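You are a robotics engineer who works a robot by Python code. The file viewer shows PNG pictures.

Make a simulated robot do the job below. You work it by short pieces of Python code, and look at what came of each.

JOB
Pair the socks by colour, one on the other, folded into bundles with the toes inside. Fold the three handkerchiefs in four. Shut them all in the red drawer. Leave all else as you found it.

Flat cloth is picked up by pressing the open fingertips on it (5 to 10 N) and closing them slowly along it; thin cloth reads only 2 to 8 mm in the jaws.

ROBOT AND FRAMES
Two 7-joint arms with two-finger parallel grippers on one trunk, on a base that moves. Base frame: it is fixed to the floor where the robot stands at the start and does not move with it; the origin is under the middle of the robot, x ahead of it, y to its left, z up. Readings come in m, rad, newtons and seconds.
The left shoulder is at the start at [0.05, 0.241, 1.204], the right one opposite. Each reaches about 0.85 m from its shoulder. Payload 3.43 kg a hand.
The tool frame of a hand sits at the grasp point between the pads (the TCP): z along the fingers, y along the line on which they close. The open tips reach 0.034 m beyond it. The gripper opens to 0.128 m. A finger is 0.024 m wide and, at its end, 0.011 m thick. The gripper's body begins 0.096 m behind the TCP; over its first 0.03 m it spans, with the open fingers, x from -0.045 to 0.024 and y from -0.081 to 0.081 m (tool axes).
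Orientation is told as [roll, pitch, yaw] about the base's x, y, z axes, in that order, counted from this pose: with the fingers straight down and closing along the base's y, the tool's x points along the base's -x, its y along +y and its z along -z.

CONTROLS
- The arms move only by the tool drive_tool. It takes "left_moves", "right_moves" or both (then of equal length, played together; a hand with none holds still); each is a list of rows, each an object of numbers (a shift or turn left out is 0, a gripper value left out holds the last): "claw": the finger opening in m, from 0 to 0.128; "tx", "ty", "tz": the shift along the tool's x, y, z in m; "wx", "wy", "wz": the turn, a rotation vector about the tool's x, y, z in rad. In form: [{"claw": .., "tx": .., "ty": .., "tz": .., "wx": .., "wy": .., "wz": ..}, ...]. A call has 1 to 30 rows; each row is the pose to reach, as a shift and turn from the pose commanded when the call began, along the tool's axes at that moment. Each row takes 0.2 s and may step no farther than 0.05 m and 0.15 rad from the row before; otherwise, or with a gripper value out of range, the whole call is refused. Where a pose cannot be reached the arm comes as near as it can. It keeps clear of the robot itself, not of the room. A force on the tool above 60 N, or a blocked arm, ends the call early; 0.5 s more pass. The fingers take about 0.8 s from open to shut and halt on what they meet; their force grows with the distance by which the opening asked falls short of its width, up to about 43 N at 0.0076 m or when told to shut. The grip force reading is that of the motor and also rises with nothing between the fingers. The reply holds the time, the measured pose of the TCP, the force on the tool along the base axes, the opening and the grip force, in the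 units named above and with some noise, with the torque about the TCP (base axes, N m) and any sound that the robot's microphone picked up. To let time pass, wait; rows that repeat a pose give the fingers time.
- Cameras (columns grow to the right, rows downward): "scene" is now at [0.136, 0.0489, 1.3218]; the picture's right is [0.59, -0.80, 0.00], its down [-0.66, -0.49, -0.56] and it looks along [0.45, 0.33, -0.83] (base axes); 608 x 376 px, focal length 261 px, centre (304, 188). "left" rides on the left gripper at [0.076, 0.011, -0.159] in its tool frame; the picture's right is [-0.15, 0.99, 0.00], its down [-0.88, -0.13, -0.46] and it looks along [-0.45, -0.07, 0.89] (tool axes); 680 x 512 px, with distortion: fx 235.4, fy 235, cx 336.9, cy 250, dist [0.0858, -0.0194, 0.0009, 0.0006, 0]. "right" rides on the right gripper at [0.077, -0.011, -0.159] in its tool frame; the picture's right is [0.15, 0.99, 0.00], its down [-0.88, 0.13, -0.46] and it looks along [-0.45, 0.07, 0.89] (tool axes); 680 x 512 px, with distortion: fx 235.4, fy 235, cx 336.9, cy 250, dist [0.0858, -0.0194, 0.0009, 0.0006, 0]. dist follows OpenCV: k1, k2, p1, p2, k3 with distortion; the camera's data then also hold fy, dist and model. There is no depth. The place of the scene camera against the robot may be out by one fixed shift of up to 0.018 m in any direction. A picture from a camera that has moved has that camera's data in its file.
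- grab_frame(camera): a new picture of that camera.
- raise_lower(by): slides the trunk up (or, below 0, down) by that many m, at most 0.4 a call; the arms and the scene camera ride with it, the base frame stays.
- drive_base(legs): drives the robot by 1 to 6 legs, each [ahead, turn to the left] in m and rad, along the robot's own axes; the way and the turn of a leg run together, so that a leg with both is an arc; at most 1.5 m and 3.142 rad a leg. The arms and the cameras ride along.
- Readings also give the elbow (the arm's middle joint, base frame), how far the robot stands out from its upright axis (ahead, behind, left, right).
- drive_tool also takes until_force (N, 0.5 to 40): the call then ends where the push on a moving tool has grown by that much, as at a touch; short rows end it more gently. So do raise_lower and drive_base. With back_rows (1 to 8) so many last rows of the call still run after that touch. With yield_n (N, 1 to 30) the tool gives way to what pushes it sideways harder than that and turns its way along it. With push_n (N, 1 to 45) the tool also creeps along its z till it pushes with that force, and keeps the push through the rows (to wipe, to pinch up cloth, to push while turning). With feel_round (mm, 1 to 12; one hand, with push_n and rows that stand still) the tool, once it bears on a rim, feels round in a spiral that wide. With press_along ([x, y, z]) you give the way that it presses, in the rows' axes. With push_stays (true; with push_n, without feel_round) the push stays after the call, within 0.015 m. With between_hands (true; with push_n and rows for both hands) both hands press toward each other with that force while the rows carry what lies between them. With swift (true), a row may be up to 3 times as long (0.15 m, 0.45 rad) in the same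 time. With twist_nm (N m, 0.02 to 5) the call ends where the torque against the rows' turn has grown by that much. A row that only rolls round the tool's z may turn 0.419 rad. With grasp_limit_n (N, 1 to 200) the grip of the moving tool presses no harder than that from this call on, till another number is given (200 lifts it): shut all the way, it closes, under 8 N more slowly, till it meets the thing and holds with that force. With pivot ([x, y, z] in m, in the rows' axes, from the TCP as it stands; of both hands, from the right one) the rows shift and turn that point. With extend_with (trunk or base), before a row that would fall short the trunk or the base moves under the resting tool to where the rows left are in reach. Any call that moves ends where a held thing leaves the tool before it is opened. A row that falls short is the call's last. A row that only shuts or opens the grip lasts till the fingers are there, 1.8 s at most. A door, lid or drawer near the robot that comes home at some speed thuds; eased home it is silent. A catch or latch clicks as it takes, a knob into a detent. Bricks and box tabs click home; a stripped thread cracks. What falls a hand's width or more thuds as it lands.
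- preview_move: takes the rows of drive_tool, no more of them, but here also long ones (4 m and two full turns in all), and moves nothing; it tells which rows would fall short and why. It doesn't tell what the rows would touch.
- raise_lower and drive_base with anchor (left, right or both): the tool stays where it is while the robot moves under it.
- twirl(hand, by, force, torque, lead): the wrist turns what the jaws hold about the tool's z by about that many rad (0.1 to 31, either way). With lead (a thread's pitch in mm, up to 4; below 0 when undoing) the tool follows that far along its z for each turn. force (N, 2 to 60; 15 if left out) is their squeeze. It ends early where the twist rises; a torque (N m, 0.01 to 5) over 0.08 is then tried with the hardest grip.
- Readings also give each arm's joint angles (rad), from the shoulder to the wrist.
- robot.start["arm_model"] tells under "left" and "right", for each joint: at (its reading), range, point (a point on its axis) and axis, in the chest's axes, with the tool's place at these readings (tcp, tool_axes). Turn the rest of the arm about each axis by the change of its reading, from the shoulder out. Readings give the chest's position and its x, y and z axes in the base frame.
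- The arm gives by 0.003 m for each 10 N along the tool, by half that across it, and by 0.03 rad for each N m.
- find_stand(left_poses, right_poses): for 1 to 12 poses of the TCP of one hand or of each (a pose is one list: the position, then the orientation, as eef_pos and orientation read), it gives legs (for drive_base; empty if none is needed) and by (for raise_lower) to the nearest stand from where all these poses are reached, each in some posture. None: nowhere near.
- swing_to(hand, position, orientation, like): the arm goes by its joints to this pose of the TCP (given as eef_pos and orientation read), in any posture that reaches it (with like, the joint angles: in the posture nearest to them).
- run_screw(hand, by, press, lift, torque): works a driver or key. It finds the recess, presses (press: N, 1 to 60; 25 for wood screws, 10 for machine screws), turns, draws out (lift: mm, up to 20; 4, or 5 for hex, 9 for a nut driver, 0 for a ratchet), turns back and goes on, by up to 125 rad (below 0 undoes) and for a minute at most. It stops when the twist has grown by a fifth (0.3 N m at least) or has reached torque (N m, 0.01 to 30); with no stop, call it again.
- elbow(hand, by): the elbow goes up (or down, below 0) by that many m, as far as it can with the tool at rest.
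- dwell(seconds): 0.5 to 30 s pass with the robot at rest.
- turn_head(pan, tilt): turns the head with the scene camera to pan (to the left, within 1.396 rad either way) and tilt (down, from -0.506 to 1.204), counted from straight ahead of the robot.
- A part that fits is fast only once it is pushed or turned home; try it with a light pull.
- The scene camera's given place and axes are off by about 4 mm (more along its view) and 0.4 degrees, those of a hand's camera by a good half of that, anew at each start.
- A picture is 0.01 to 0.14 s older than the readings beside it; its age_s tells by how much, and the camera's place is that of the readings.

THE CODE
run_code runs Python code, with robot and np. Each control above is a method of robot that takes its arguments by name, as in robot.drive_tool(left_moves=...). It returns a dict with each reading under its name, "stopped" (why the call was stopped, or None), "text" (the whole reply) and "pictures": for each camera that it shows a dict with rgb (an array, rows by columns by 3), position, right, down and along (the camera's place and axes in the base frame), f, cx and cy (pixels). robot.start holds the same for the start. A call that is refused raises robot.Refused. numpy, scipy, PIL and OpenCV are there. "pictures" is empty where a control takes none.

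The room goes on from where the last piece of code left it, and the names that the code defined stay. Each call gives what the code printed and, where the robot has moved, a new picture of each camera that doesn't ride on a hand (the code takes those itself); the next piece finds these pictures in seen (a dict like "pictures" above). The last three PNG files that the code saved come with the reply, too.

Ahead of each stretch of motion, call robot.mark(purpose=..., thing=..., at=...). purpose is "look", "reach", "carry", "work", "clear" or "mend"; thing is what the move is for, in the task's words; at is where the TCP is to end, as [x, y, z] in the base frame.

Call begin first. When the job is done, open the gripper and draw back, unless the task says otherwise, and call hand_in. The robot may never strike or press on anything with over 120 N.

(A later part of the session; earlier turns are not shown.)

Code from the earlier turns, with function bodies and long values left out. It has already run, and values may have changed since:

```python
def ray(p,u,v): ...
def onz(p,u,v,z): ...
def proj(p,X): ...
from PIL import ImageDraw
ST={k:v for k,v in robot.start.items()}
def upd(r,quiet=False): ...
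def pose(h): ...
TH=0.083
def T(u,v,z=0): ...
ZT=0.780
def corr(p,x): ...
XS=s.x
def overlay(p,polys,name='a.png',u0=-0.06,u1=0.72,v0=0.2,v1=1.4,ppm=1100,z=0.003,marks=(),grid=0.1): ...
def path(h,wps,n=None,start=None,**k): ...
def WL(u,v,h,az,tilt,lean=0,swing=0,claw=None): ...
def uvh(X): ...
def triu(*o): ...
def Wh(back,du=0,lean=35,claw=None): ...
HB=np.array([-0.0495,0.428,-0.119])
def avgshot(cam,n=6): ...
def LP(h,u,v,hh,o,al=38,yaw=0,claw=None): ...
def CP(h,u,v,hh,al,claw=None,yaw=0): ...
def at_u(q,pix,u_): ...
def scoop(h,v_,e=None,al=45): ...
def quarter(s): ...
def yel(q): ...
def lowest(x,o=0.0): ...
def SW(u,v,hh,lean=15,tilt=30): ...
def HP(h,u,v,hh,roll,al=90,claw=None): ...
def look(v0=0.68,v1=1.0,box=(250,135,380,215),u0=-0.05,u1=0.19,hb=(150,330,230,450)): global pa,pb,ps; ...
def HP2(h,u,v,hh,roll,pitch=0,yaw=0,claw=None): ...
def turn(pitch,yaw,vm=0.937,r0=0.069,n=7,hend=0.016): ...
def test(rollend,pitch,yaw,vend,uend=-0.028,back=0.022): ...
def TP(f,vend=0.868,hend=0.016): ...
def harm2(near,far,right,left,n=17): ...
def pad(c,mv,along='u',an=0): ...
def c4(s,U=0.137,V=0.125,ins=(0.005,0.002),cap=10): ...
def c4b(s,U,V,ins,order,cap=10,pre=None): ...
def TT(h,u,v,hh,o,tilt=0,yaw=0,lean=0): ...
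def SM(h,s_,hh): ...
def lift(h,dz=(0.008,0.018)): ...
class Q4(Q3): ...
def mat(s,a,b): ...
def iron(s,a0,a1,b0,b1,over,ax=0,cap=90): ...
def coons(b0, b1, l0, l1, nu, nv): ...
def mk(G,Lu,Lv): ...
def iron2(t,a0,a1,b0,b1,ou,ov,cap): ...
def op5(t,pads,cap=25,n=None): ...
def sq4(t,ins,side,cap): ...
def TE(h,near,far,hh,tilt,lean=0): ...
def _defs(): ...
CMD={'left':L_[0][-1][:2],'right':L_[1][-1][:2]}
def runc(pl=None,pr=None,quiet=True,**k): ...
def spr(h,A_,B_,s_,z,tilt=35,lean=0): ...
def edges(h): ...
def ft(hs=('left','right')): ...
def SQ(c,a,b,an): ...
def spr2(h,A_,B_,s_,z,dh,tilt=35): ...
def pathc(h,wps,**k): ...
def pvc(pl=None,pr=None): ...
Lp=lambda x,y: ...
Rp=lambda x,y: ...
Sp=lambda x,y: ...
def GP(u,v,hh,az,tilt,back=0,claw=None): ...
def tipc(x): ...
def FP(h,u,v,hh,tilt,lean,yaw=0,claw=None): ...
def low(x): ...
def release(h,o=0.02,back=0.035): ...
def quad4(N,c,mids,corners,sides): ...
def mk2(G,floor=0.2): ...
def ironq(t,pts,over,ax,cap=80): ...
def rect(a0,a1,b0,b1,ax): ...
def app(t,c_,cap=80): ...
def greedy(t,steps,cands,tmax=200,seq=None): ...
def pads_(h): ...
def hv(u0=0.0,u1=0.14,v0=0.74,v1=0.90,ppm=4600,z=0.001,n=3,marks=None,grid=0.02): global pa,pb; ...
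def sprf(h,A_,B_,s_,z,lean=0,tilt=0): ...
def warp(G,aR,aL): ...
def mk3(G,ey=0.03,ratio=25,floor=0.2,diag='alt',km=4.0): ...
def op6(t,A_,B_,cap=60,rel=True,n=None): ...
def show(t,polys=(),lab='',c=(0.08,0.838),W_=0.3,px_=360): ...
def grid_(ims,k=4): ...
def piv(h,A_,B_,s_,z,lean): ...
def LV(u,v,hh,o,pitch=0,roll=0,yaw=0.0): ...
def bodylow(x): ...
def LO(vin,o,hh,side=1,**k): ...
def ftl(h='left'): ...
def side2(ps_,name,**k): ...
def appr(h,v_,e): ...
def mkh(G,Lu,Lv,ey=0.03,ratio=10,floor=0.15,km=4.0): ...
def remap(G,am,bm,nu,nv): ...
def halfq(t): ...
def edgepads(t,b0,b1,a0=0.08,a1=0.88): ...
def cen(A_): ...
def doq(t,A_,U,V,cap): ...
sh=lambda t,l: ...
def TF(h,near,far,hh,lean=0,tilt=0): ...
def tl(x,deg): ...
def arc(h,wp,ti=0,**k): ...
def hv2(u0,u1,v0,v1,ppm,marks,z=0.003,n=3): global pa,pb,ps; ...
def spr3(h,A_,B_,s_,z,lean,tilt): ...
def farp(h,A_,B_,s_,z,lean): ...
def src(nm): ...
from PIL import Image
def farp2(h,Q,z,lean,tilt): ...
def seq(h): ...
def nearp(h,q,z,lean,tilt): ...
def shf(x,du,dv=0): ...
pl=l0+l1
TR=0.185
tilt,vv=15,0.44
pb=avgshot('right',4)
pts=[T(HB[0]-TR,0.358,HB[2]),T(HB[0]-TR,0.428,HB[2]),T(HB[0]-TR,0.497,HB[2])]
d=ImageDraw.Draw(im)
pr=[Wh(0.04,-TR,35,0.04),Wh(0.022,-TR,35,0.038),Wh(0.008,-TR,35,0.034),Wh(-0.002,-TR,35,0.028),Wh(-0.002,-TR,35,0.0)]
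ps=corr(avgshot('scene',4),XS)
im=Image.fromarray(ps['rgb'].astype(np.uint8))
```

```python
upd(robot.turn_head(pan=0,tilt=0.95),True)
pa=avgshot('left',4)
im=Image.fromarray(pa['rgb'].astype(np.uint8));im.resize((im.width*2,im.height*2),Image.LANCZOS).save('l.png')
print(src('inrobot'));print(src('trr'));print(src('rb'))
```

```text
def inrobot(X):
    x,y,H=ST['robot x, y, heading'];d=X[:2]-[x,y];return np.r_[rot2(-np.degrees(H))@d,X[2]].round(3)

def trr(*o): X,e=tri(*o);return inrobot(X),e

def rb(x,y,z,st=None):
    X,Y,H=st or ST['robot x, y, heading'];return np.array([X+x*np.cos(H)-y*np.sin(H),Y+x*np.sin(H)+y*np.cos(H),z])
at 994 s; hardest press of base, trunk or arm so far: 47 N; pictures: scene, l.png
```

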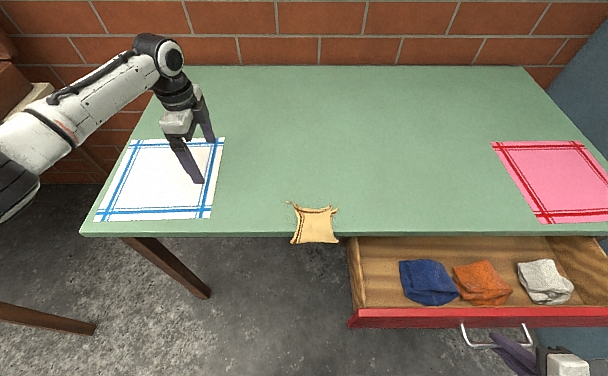

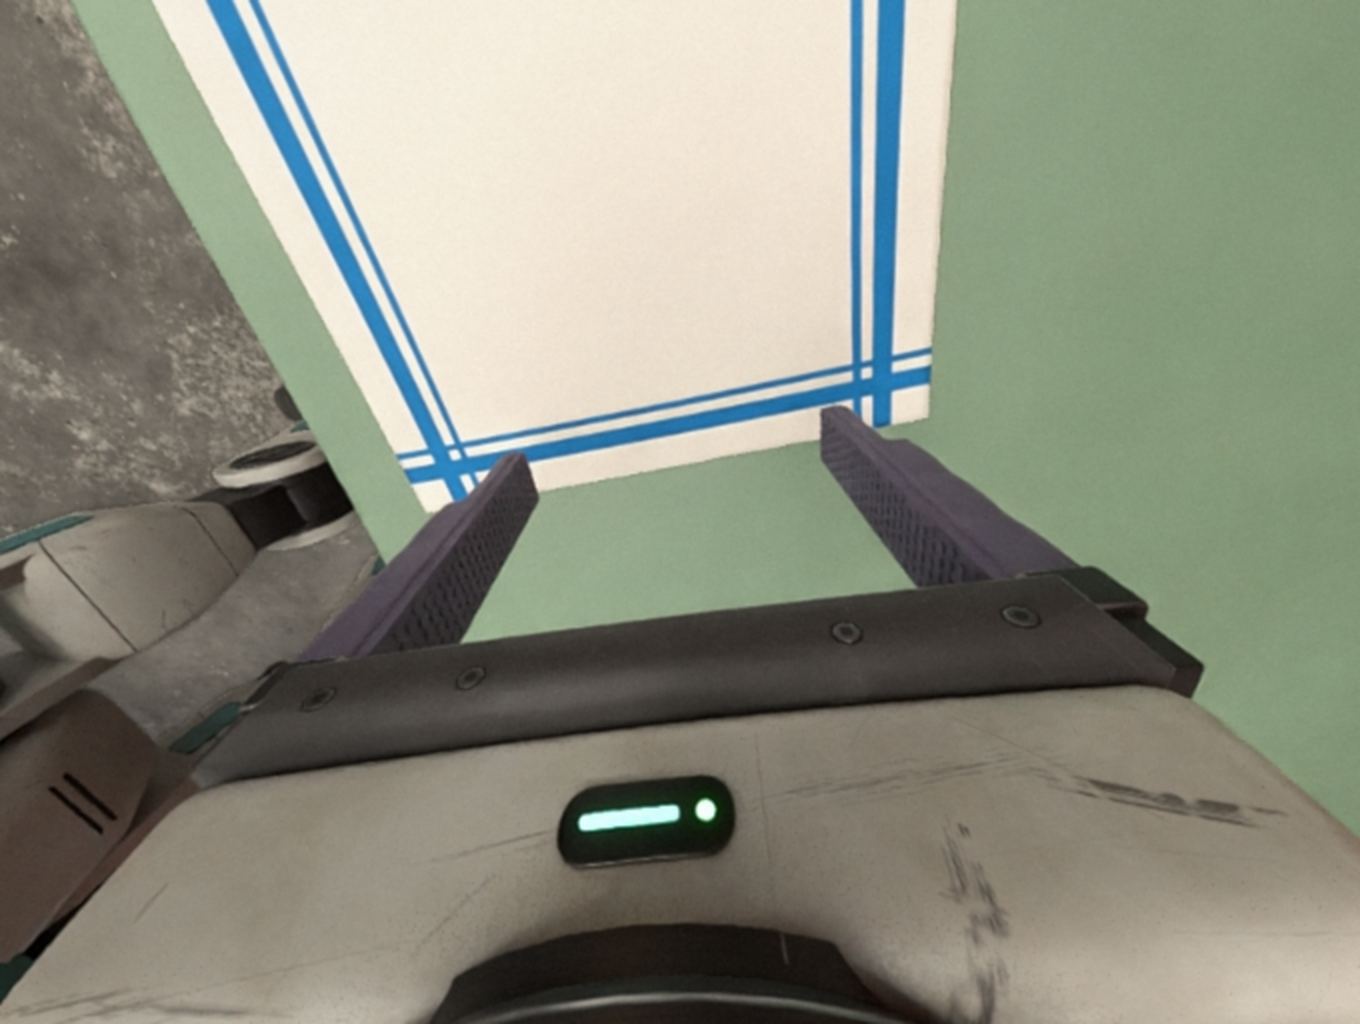

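```python
robot.mark(purpose='work',thing='red drawer',at=[float(x) for x in Wh(-0.002,-0.32,35,0)[0]])
r=upd(robot.drive_base(legs=[[-0.055,0.0]],until_force=16),True);print(r.get('stopped'))
for h in('left','right'): CMD[h]=pose(h)
x,y,H=ST['robot x, y, heading'];print(uvh(np.array([x,y,0])),H,TH)
print(ft())
g0=Wh(-0.002,-TR,35,0)[0];print('moved',uvh(pose('right')[0])-uvh(g0))
```

```text
None
[-0.499  0.843 -0.78 ] 0.086 0.083
left Fuvz [ 0.3 -1.   1.6] M(near+) -0.25 of 0.11 lean 0.00 h 39.75 [[0.028, 1.116], [0.165, 1.116]] o 0.126
right Fuvz [ 5.2 -0.3  3.8] M(near+) 0.91 of 0.03 lean 40.54 h -132.81 [[-0.287, 0.414], [-0.268, 0.414]] o 0.0115
None
moved [-0.052  0.    -0.001]
at 996 s; hardest press of base, trunk or arm so far: 47 N; pictures: scene
```

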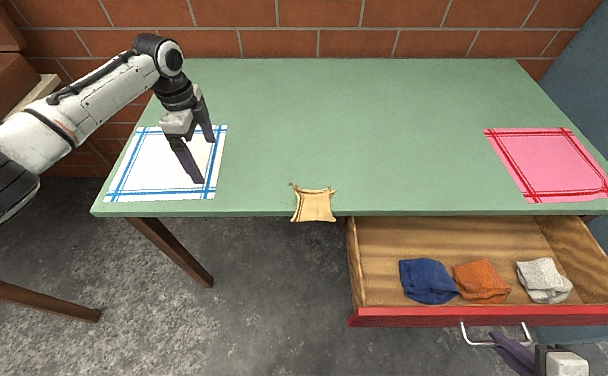

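```python
pr=[Wh(-0.002,-t_,35,0) for t_ in np.linspace(0.238,0.322,18)[1:]]
pvc(None,pr)
r=runc(None,pr,until_force=9)
if r.get('stopped'): CMD['right']=pose('right')
print(ft());print('travel',TR-(uvh(pose('right')[0])-uvh(g0))[0])
```

```text
preview(17): every row is in reach
t 1000.0 stopped None
left Fuvz [ 0.4 -1.2  1.8] M(near+) -0.21 of 0.12 lean 0.00 h 39.55 [[0.028, 1.116], [0.165, 1.116]] o 0.126
right Fuvz [ 7.4 -0.8  5.3] M(near+) 1.33 of 0.05 lean 40.57 h -132.61 [[-0.368, 0.413], [-0.349, 0.413]] o 0.0115
None
travel 0.318
at 1000 s; hardest press of base, trunk or arm so far: 47 N; pictures: scene
```

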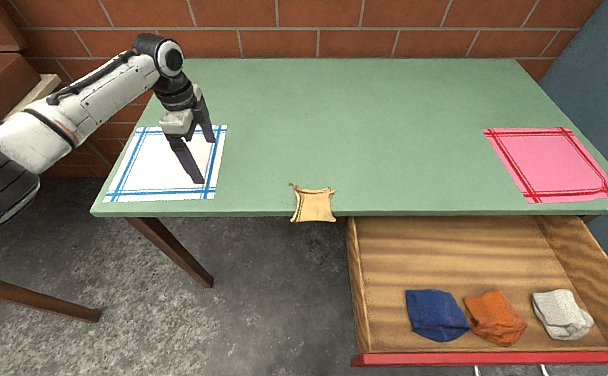

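```python
TR=0.318
ps=corr(avgshot('scene',6),XS)
overlay(ps,[],'dr.png',-0.33,0.03,0.1,0.76,1800,-0.165,grid=0.02)
overlay(ps,[],'y.png',-0.09,0.12,0.73,0.95,2500,0.002,grid=0.02)
r0=[Wh(-0.002,-TR,35,0.03),Wh(0.0,-TR,35,0.036),Wh(0.015,-TR,35,0.04),Wh(0.04,-TR,35,0.04)]
wps=[WL(-0.40,0.425,-0.05,90,8,27,claw=0.04),WL(-0.35,0.42,-0.003,90,17,15,claw=0.04),WL(-0.25,0.45,0.005,90,15,3,claw=0.04),WL(-0.13,0.58,0.015,90,5,3,claw=0.044),LP('right',-0.095,0.75,0.018,0.047,27),LP('right',-0.074,0.83,0.004,0.047,45)]
r1=path('right',wps,start=r0[-1][:2],claw0=0.04)
pr=r0+r1
for b in pr: print(np.round(uvh(b[0]+b[1][:,2]*0.034),3),round(low(b),3))
pvc(None,pr)
```

```text
[-0.358  0.425 -0.132] -0.147
[-0.359  0.425 -0.13 ] -0.147
[-0.368  0.425 -0.118] -0.136
[-0.382  0.425 -0.098] -0.115
[-0.388  0.427 -0.09 ] -0.108
[-0.397  0.432 -0.069] -0.086
[-0.401  0.435 -0.044] -0.06
[-0.385  0.433 -0.02 ] -0.034
[-0.358  0.43  -0.002] -0.014
[-0.325  0.432  0.003] -0.007
[-0.283  0.445  0.006] -0.001
[-0.246  0.462  0.008] 0.003
[-0.212  0.485  0.01 ] 0.006
[-0.179  0.515  0.012] 0.008
[-0.151  0.55   0.014] 0.01
[-0.131  0.586  0.016] 0.013
[-0.114  0.625  0.019] 0.013
[-0.098  0.668  0.022] 0.013
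[-0.084  0.711  0.026] 0.014
[-0.075  0.748  0.029] 0.013
[-0.068  0.779  0.029] 0.01
[-0.062  0.807  0.025] 0.004
[-0.059  0.825  0.022] -0.002
[-0.057  0.83   0.021] -0.004
preview(24): right hand would fall short: row 14, 17, 18, 19, 20, 21, 22, 23, 24 (row 14: joint 2, 7 at its end (1 is at the shoulder); short by 0.012 m and 0.017 rad; another posture of the arm reaches the last pose; with extend_with the robot looks for a place from which the rows are in reach)
at 1000 s; hardest press of base, trunk or arm so far: 47 N; pictures: scene, dr.png, y.png
```

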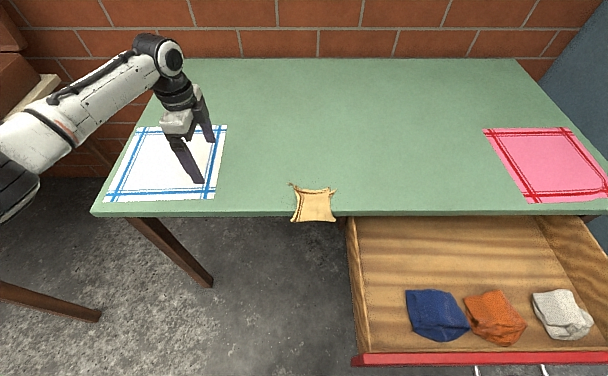

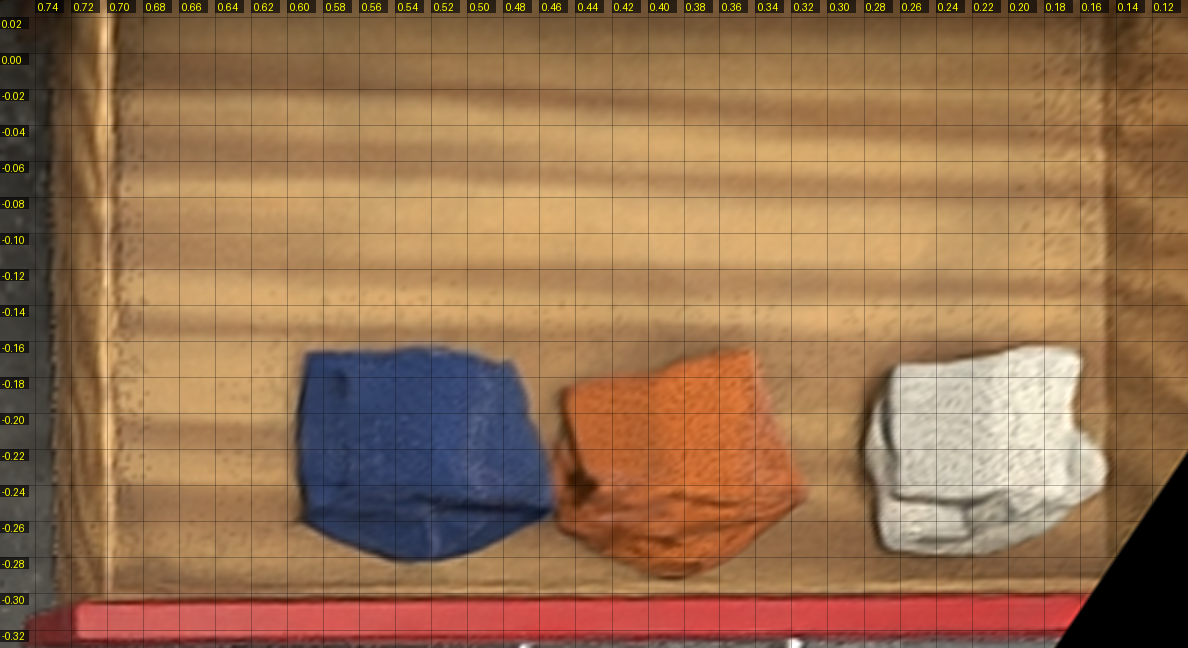

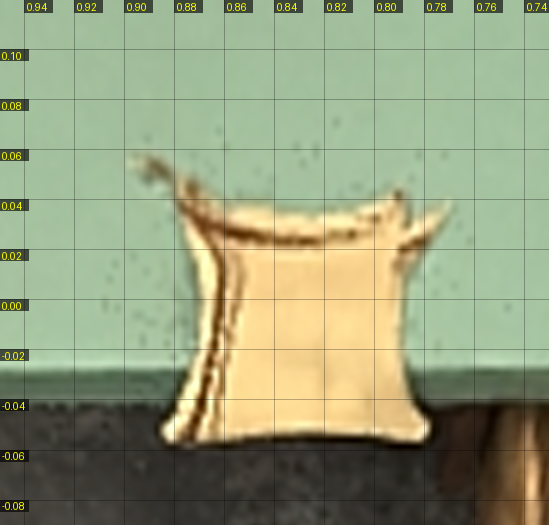

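```python
print(ST['right_joint angles']);print([j['range'] for j in robot.start['arm_model']['right']['joints']] if 'joints' in robot.start['arm_model']['right'] else robot.start['arm_model']['right'].keys())
def tryroute(wps,show=False):
    r1=path('right',wps,start=r0[-1][:2],claw0=0.04);pr=r0+r1
    if len(pr)>30: print('too long',len(pr));pr=pr[:30]
    pvc(None,pr);return pr
end=[TT('right',-0.03,0.80,0.05,0.047,0,0,20),LP('right',-0.075,0.83,0.02,0.047,38),LP('right',-0.076,0.83,0.002,0.047,45)]
R1=tryroute([WL(-0.395,0.42,-0.05,90,10,25,claw=0.04),WL(-0.33,0.425,-0.003,90,15,15,claw=0.04),WL(-0.255,0.44,0.005,90,15,12,claw=0.04),WL(-0.15,0.50,0.035,90,9,5,claw=0.04),TT('right',-0.04,0.62,0.06,0.04,0)]+end)
R2=tryroute([WL(-0.39,0.43,-0.06,88,0,10,claw=0.04),WL(-0.33,0.45,-0.012,75,0,-15,claw=0.04),WL(-0.18,0.52,0.0,60,-5,-10,claw=0.04),WL(-0.06,0.62,0.04,70,0,0,claw=0.044)]+end)
R3=tryroute([WL(-0.39,0.42,-0.06,88,5,15,claw=0.04),WL(-0.33,0.42,-0.012,85,10,-5,claw=0.04),WL(-0.18,0.48,0.0,85,5,-10,claw=0.04),WL(-0.05,0.62,0.04,88,0,0,claw=0.044)]+end)
```

```text
[0.126, 1.393, -1.93, 1.894, -1.129, -0.97, 0.956]
dict_keys(['at', 'range', 'point', 'axis', 'slides', 'tcp', 'tool_axes'])
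preview(29): right hand would fall short: row 27, 28, 29 (row 27: joint 5, 7 at its end (1 is at the shoulder); short by 0.016 m and 0.105 rad; another posture of the arm reaches the last pose; with extend_with the robot looks for a place from which the rows are in reach)
too long 31
preview(30): every row is in reach
too long 31
preview(30): right hand would fall short: row 21, 22, 23, 24, 25, 26, 27, 28, 29, 30 (row 21: joint 1, 2 at its end (1 is at the shoulder); short by 0.013 m and 0.017 rad; another posture of the arm reaches the last pose; with extend_with the robot looks for a place from which the rows are in reach)
at 1000 s; hardest press of base, trunk or arm so far: 47 N; pictures: scene
```

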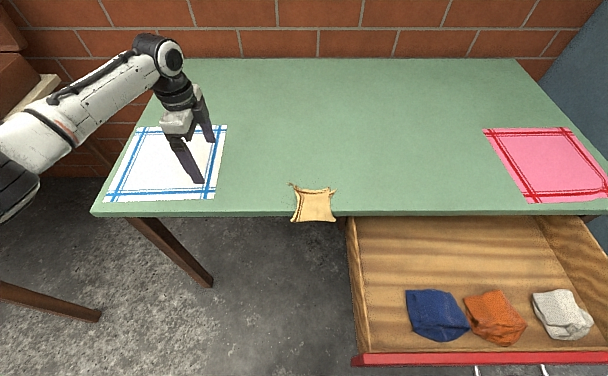

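```python
R2w=[WL(-0.39,0.43,-0.06,88,0,10,claw=0.04),WL(-0.33,0.45,-0.012,75,0,-15,claw=0.04),WL(-0.18,0.52,0.0,60,-5,-10,claw=0.04),WL(-0.06,0.62,0.04,70,0,0,claw=0.044)]+end
sc=scoop('right',0.83,-0.025)
def drape(v):
    return [CP('right',-0.05,0.83,0.04,42,0),CP('right',-0.09,0.80,0.09,30,0),CP('right',-0.09,(v+0.8)/2,0.08,20,0),CP('right',-0.085,v,0.03,20,0),CP('right',-0.075,v,-0.06,20,0),CP('right',-0.11,v,-0.125,15,0),CP('right',-0.15,v,-0.162,12,0)]
for v in(0.62,0.458,0.305):
    pvc(None,[r0[-1]]+R2w+[appr('right',0.83,-0.025)[1],sc[3],sc[-1]]+drape(v))
```

```text
preview(18): every row is in reach
preview(18): every row is in reach
preview(18): every row is in reach
at 1000 s; hardest press of base, trunk or arm so far: 47 N; pictures: scene
```

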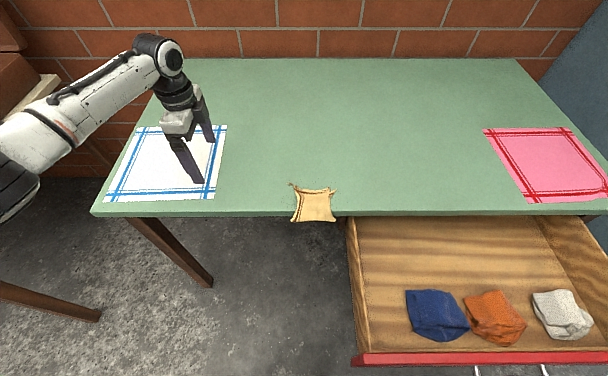

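```python
r1=path('right',R2w,start=r0[-1][:2],claw0=0.04)
for b in r1: print(np.round(uvh(b[0]+b[1][:,2]*0.034),3),round(low(b),3),end=' | ')
pvc(None,r0)
robot.mark(purpose='clear',thing='red drawer handle',at=[float(x) for x in r0[-1][0]])
runc(None,r0[:3])
r1=path('right',[r0[3]]+R2w,start=r0[2][:2],claw0=0.04,n=28);print(len(r1))
t_=pvc(None,r1)
if 'every row' in t_:
    robot.mark(purpose='reach',thing='yellow handkerchief',at=[float(x) for x in r1[-1][0]])
    runc(None,r1)
    print(ft(),ST['right_joint angles'])
    pb=avgshot('right',4);Image.fromarray(pb['rgb'][130:350,160:520]).resize((1440,880),Image.LANCZOS).save('r.png')
```

```text
[-0.383  0.425 -0.096] -0.113 | [-0.385  0.425 -0.089] -0.104 | [-0.387  0.426 -0.08 ] -0.092 | [-0.389  0.428 -0.071] -0.08 | [-0.39   0.43  -0.061] -0.067 | [-0.387  0.432 -0.05 ] -0.053 | [-0.378  0.435 -0.039] -0.039 | [-0.363  0.44  -0.027] -0.03 | [-0.344  0.445 -0.017] -0.023 | [-0.323  0.452 -0.011] -0.019 | [-0.287  0.464 -0.007] -0.015 | [-0.243  0.482 -0.005] -0.012 | [-0.2    0.503 -0.001] -0.008 | [-0.163  0.525  0.005] -0.001 | [-0.122  0.551  0.016] 0.012 | [-0.086  0.579  0.028] 0.026 | [-0.063  0.61   0.038] 0.038 | [-0.055  0.647  0.044] 0.042 | [-0.047  0.693  0.05 ] 0.045 | [-0.04   0.739  0.055] 0.048 | [-0.034  0.778  0.058] 0.049 | [-0.03   0.801  0.06 ] 0.048 | [-0.035  0.815  0.055] 0.04 | [-0.049  0.826  0.045] 0.026 | [-0.057  0.83   0.033] 0.011 | [-0.059  0.83   0.022] -0.001 | [-0.059  0.83   0.019] -0.006 | preview(4): every row is in reach
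t 1000.9 stopped None
28
preview(28): every row is in reach
t 1006.9 stopped None
left Fuvz [ 0.5 -1.5  1.7] M(near+) -0.29 of 0.12 lean 0.00 h 39.62 [[0.028, 1.116], [0.165, 1.116]] o 0.126
right Fuvz [1.7 0.2 3.4] M(near+) 0.70 of 0.07 lean 57.49 h 18.72 [[-0.08, 0.818], [-0.039, 0.818]] o 0.0468
None [0.689, 0.3, -1.524, 1.965, -0.084, -1.665, -0.049]
at 1007 s; hardest press of base, trunk or arm so far: 47 N; pictures: scene, r.png
```

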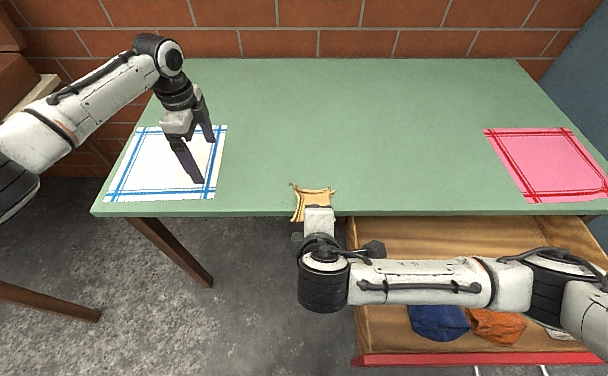

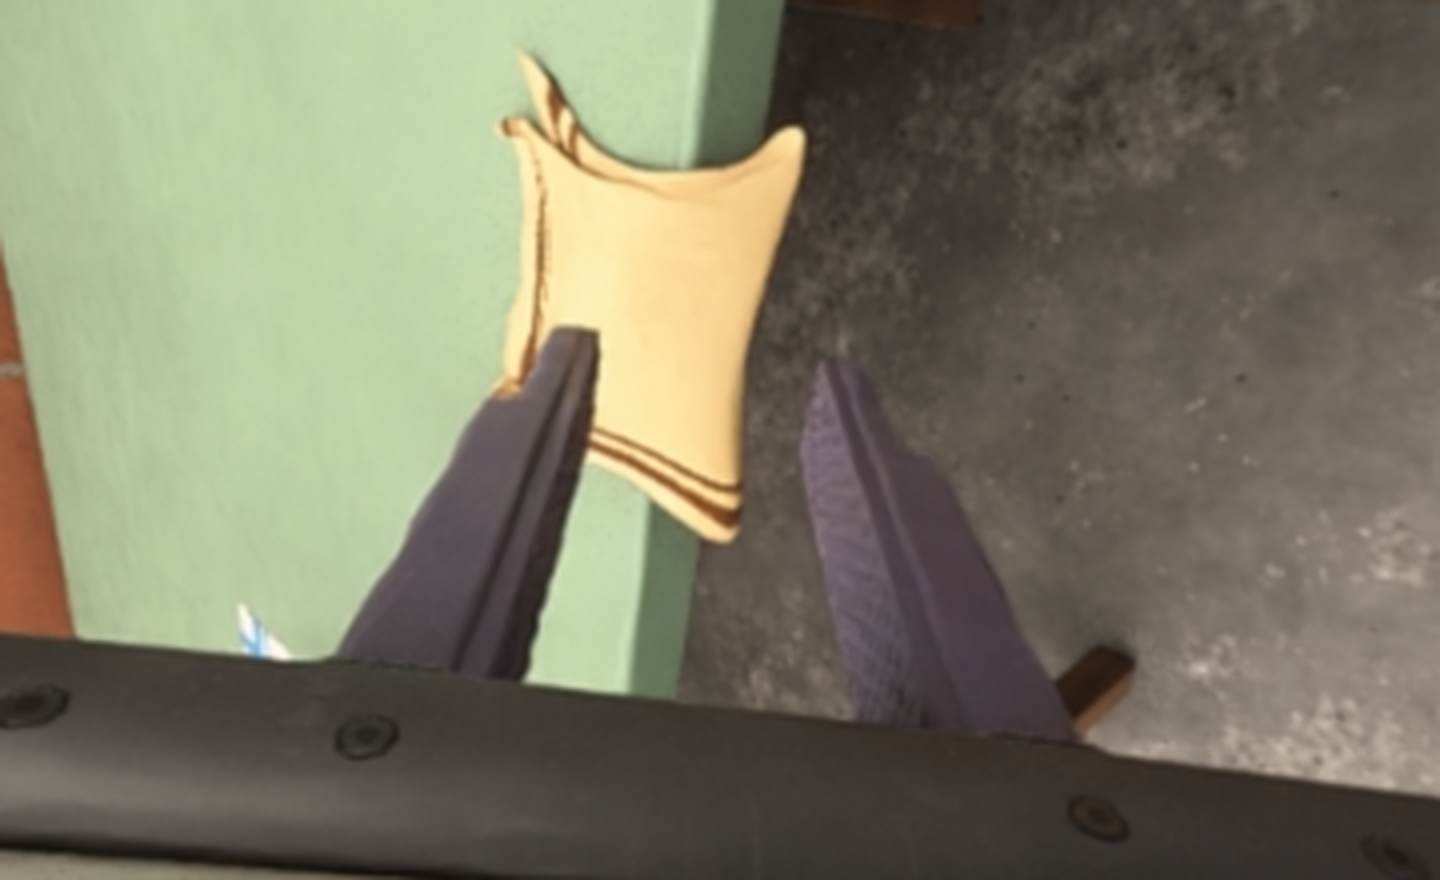

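```python
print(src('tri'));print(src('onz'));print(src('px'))
def sp(u,v,z=0.002): return np.ravel(proj(ps,T(u,v,z)))[:2]
for a,b in(((-0.053,0.781),(795,135)),((-0.053,0.881),(720,535))):
    print(triu((ps,*sp(*a)),(pb,b[0]/4+160-0.375,b[1]/4+130-0.375)))
for b in((703,50),(690,160),(648,500),(633,680)):
    print(uvh(onz(pb,b[0]/4+160-0.375,b[1]/4+130-0.375,ZT)))
```

```text
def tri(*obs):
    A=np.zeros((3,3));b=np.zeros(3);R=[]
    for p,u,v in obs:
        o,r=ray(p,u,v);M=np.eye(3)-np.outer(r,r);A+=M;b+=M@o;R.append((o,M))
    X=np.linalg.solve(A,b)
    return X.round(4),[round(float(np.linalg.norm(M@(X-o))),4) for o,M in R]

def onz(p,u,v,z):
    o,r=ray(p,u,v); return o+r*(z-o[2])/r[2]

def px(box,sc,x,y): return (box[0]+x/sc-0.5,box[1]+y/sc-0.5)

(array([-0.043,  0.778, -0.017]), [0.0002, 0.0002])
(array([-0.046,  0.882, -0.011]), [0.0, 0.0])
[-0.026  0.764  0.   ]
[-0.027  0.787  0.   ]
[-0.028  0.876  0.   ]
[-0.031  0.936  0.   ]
at 1007 s; hardest press of base, trunk or arm so far: 47 N; pictures: none, as the robot has not moved
```

```python
print(triu((ps,*sp(-0.052,0.83)),(pb,752/4+160-0.375,345/4+130-0.375)))
e=-0.0265;h='right'
pr=[LP(h,e-0.043,0.83,-0.012,0.047,45),LP(h,e-0.029,0.83,-0.022,0.046,45),LP(h,e-0.017,0.83,-0.022,0.043,45)]+scoop(h,0.83,e)[1:]
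pvc(None,pr)
robot.mark(purpose='reach',thing='yellow handkerchief',at=[float(x) for x in pr[-1][0]])
runc(None,pr)
print(ft(),ST['right_gripper_force'])
pb=avgshot('right',4);Image.fromarray(pb['rgb'][130:350,160:520]).resize((1440,880),Image.LANCZOS).save('r.png')
```

```text
(array([-0.042,  0.829, -0.016]), [0.0004, 0.0004])
preview(11): every row is in reach
t 1009.7 stopped None
left Fuvz [ 0.7 -1.4  1.6] M(near+) -0.18 of 0.11 lean 0.00 h 39.62 [[0.028, 1.116], [0.165, 1.116]] o 0.126
right Fuvz [ 1.4 -0.7  4.3] M(near+) 0.47 of 0.02 lean 57.97 h 5.55 [[-0.033, 0.818], [-0.023, 0.818]] o 0.0022
None 43.0
at 1010 s; hardest press of base, trunk or arm so far: 47 N; pictures: scene, r.png
```

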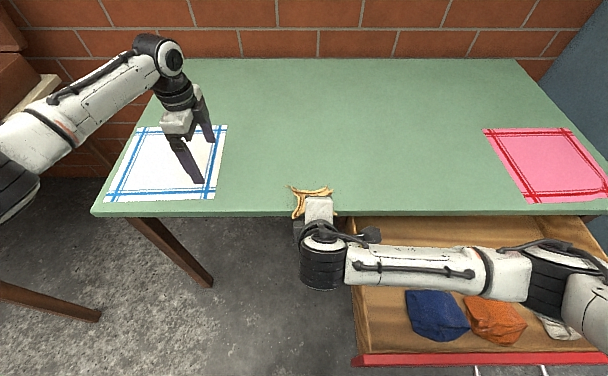

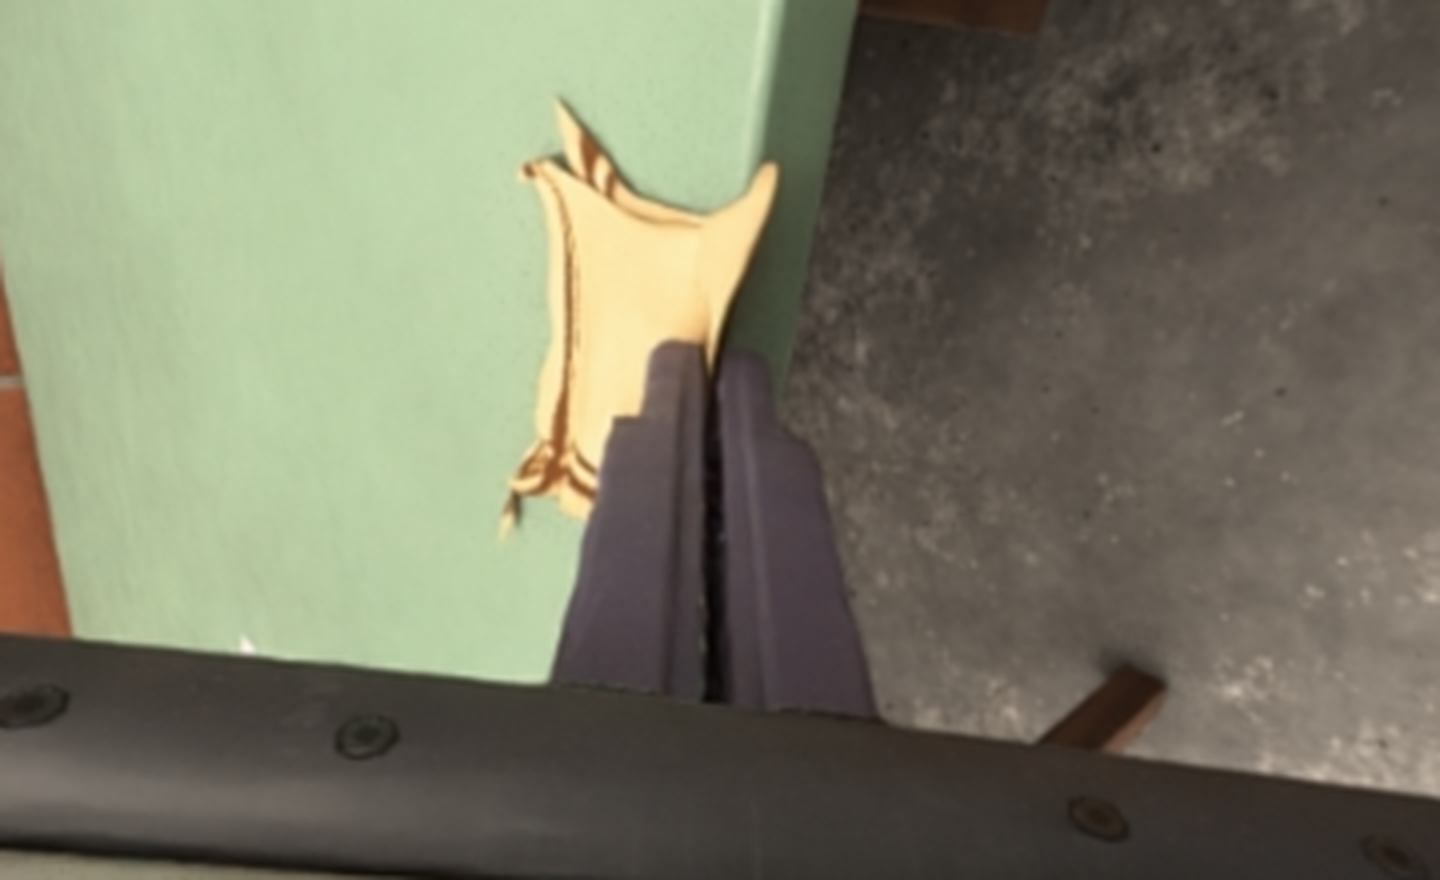

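```python
h='right'
pr=path(h,[CP(h,-0.034,0.83,0.04,44,0),CP(h,-0.05,0.825,0.085,42,0),CP(h,-0.08,0.78,0.095,38,0),CP(h,-0.10,0.62,0.06,30,0)],start=CMD[h],claw0=0,v=0.13)
t_=pvc(None,pr)
if 'every row' in t_:
    robot.mark(purpose='carry',thing='yellow handkerchief',at=[float(x) for x in CP(h,-0.15,0.62,-0.162,12,0)[0]])
    runc(None,pr)
    print(ft())
    pb=avgshot('right',4);Image.fromarray(pb['rgb'][100:350,160:520]).resize((1440,1000),Image.LANCZOS).save('r.png')
    ps=corr(avgshot('scene',4),XS);Image.fromarray(ps['rgb'][170:340,320:560]).resize((1200,850),Image.LANCZOS).save('s.png')
```

```text
preview(14): every row is in reach
t 1013.6 stopped None
left Fuvz [ 0.7 -1.1  1.7] M(near+) -0.14 of 0.12 lean 0.00 h 39.62 [[0.028, 1.116], [0.165, 1.116]] o 0.126
right Fuvz [2.4 0.4 2.7] M(near+) 0.69 of 0.02 lean 33.16 h 59.76 [[-0.106, 0.607], [-0.094, 0.607]] o 0.0022
None
at 1015 s; hardest press of base, trunk or arm so far: 47 N; pictures: scene, r.png, s.png
```

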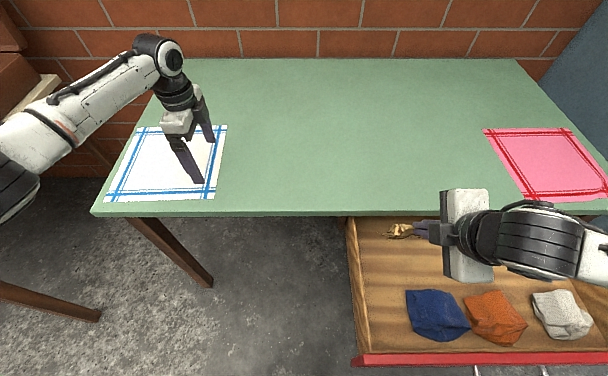

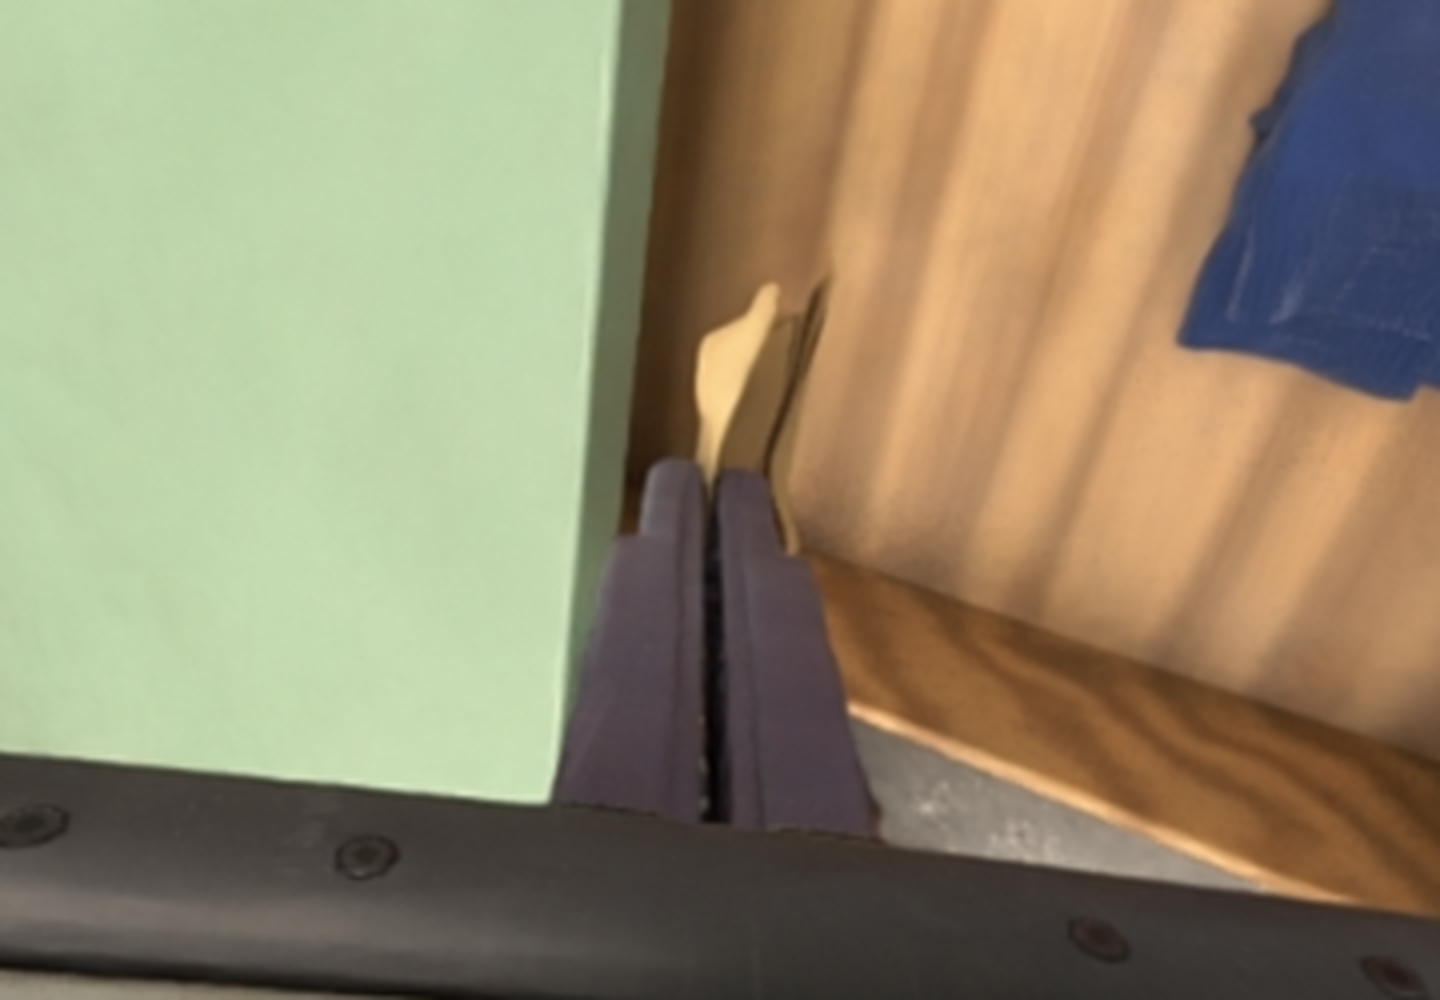

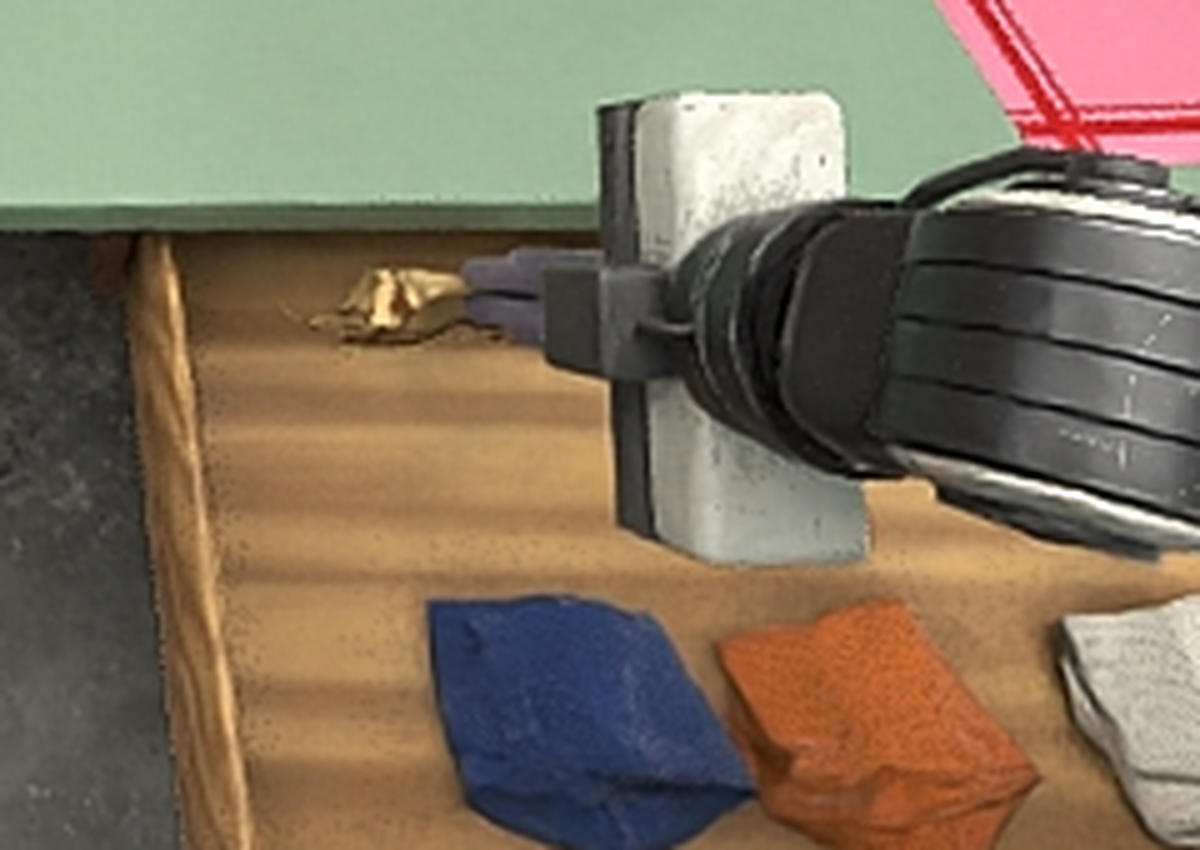

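```python
def onv(p,x,y,v):
    o,r=ray(p,x,y);o_=uvh(o);r_=uvh(o+r)-o_;return (o_+r_*(v-o_[1])/r_[1]).round(3)
def onu(p,x,y,u):
    o,r=ray(p,x,y);o_=uvh(o);r_=uvh(o+r)-o_;return (o_+r_*(u-o_[0])/r_[0]).round(3)
for v in (0.56,0.57,0.58): print('FR low',onv(pb,160+833/4-0.4,100+265/4-0.4,v),'NR',onv(pb,160+772/4-0.4,100+287/4-0.4,v))
for v in (0.66,0.67,0.68,0.69): print('K',onv(ps,320+290/5-0.4,170+312/5-0.4,v),'b',onv(ps,320+345/5-0.4,170+340/5-0.4,v),onv(pb,160+793/4-0.4,100+552/4-0.4,v))
pa=avgshot('left',4);Image.fromarray(pa['rgb']).save('l.png')
```

```text
FR low [-0.129  0.56   0.088] NR [-0.134  0.56   0.12 ]
FR low [-0.097  0.57   0.008] NR [-0.105  0.57   0.058]
FR low [-0.064  0.58  -0.073] NR [-0.076  0.58  -0.004]
K [-0.043  0.66  -0.08 ] b [-0.093  0.66  -0.006] [-0.088  0.66  -0.028]
K [-0.059  0.67  -0.048] b [-0.106  0.67   0.022] [-0.08  0.67 -0.05]
K [-0.075  0.68  -0.016] b [-0.119  0.68   0.05 ] [-0.072  0.68  -0.072]
K [-0.09   0.69   0.016] b [-0.133  0.69   0.079] [-0.063  0.69  -0.094]
at 1016 s; hardest press of base, trunk or arm so far: 47 N; pictures: l.png
```

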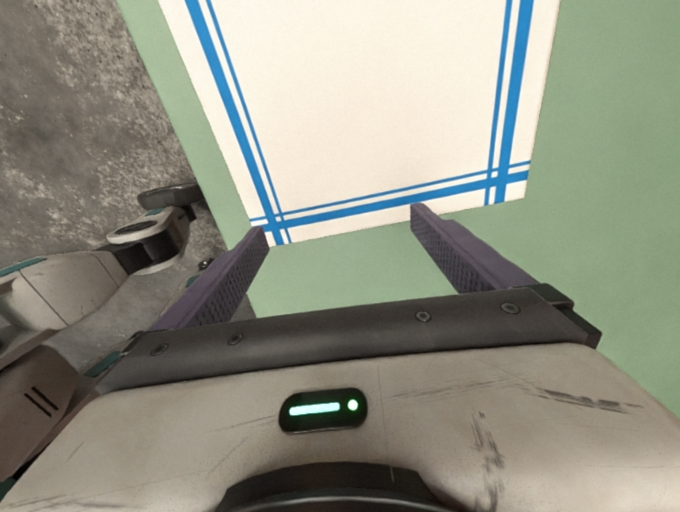

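```python
h='right';v=0.622
pr=path(h,[CP(h,-0.078,v,-0.005,30,0),CP(h,-0.054,v,-0.05,30,0),CP(h,-0.056,v,-0.068,30,0),CP(h,-0.078,v,-0.092,28,0),CP(h,-0.103,v,-0.118,26,0),CP(h,-0.125,v,-0.143,24,0)],start=CMD[h],claw0=0,v=0.085)
for b in pr: print(np.round(uvh(b[0]+b[1][:,2]*0.034),3),bodylow(b),end=' | ')
t_=pvc(None,pr)
if 'every row' in t_:
    runc(None,pr)
    print(ft())
    pb=avgshot('right',4);Image.fromarray(pb['rgb'][100:350,160:520]).resize((1440,1000),Image.LANCZOS).save('r.png')
    ps=corr(avgshot('scene',4),XS);Image.fromarray(ps['rgb'][170:340,320:560]).resize((1200,850),Image.LANCZOS).save('s.png')
```

```text
[-0.099  0.62   0.056] None | [-0.096  0.621  0.044] None | [-0.09   0.621  0.027] None | [-0.085  0.622  0.012] None | [-0.078  0.622 -0.004] None | [-0.07   0.622 -0.019] None | [-0.059  0.622 -0.033] None | [-0.054  0.622 -0.049] None | [-0.056  0.622 -0.066] None | [-0.064  0.622 -0.079] None | [-0.078  0.622 -0.092] None | [-0.09   0.622 -0.104] None | [-0.102  0.622 -0.117] None | [-0.114  0.622 -0.13 ] None | [-0.122  0.622 -0.14 ] None | [-0.125  0.622 -0.143] None | preview(16): every row is in reach
t 1019.3 stopped None
left Fuvz [ 1.  -1.1  1.7] M(near+) -0.10 of 0.12 lean 0.00 h 39.62 [[0.028, 1.116], [0.165, 1.116]] o 0.126
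right Fuvz [2.3 1.6 3.6] M(near+) 0.65 of 0.02 lean 25.74 h -143.71 [[-0.131, 0.61], [-0.119, 0.61]] o 0.0022
None
at 1020 s; hardest press of base, trunk or arm so far: 47 N; pictures: scene, r.png, s.png
```

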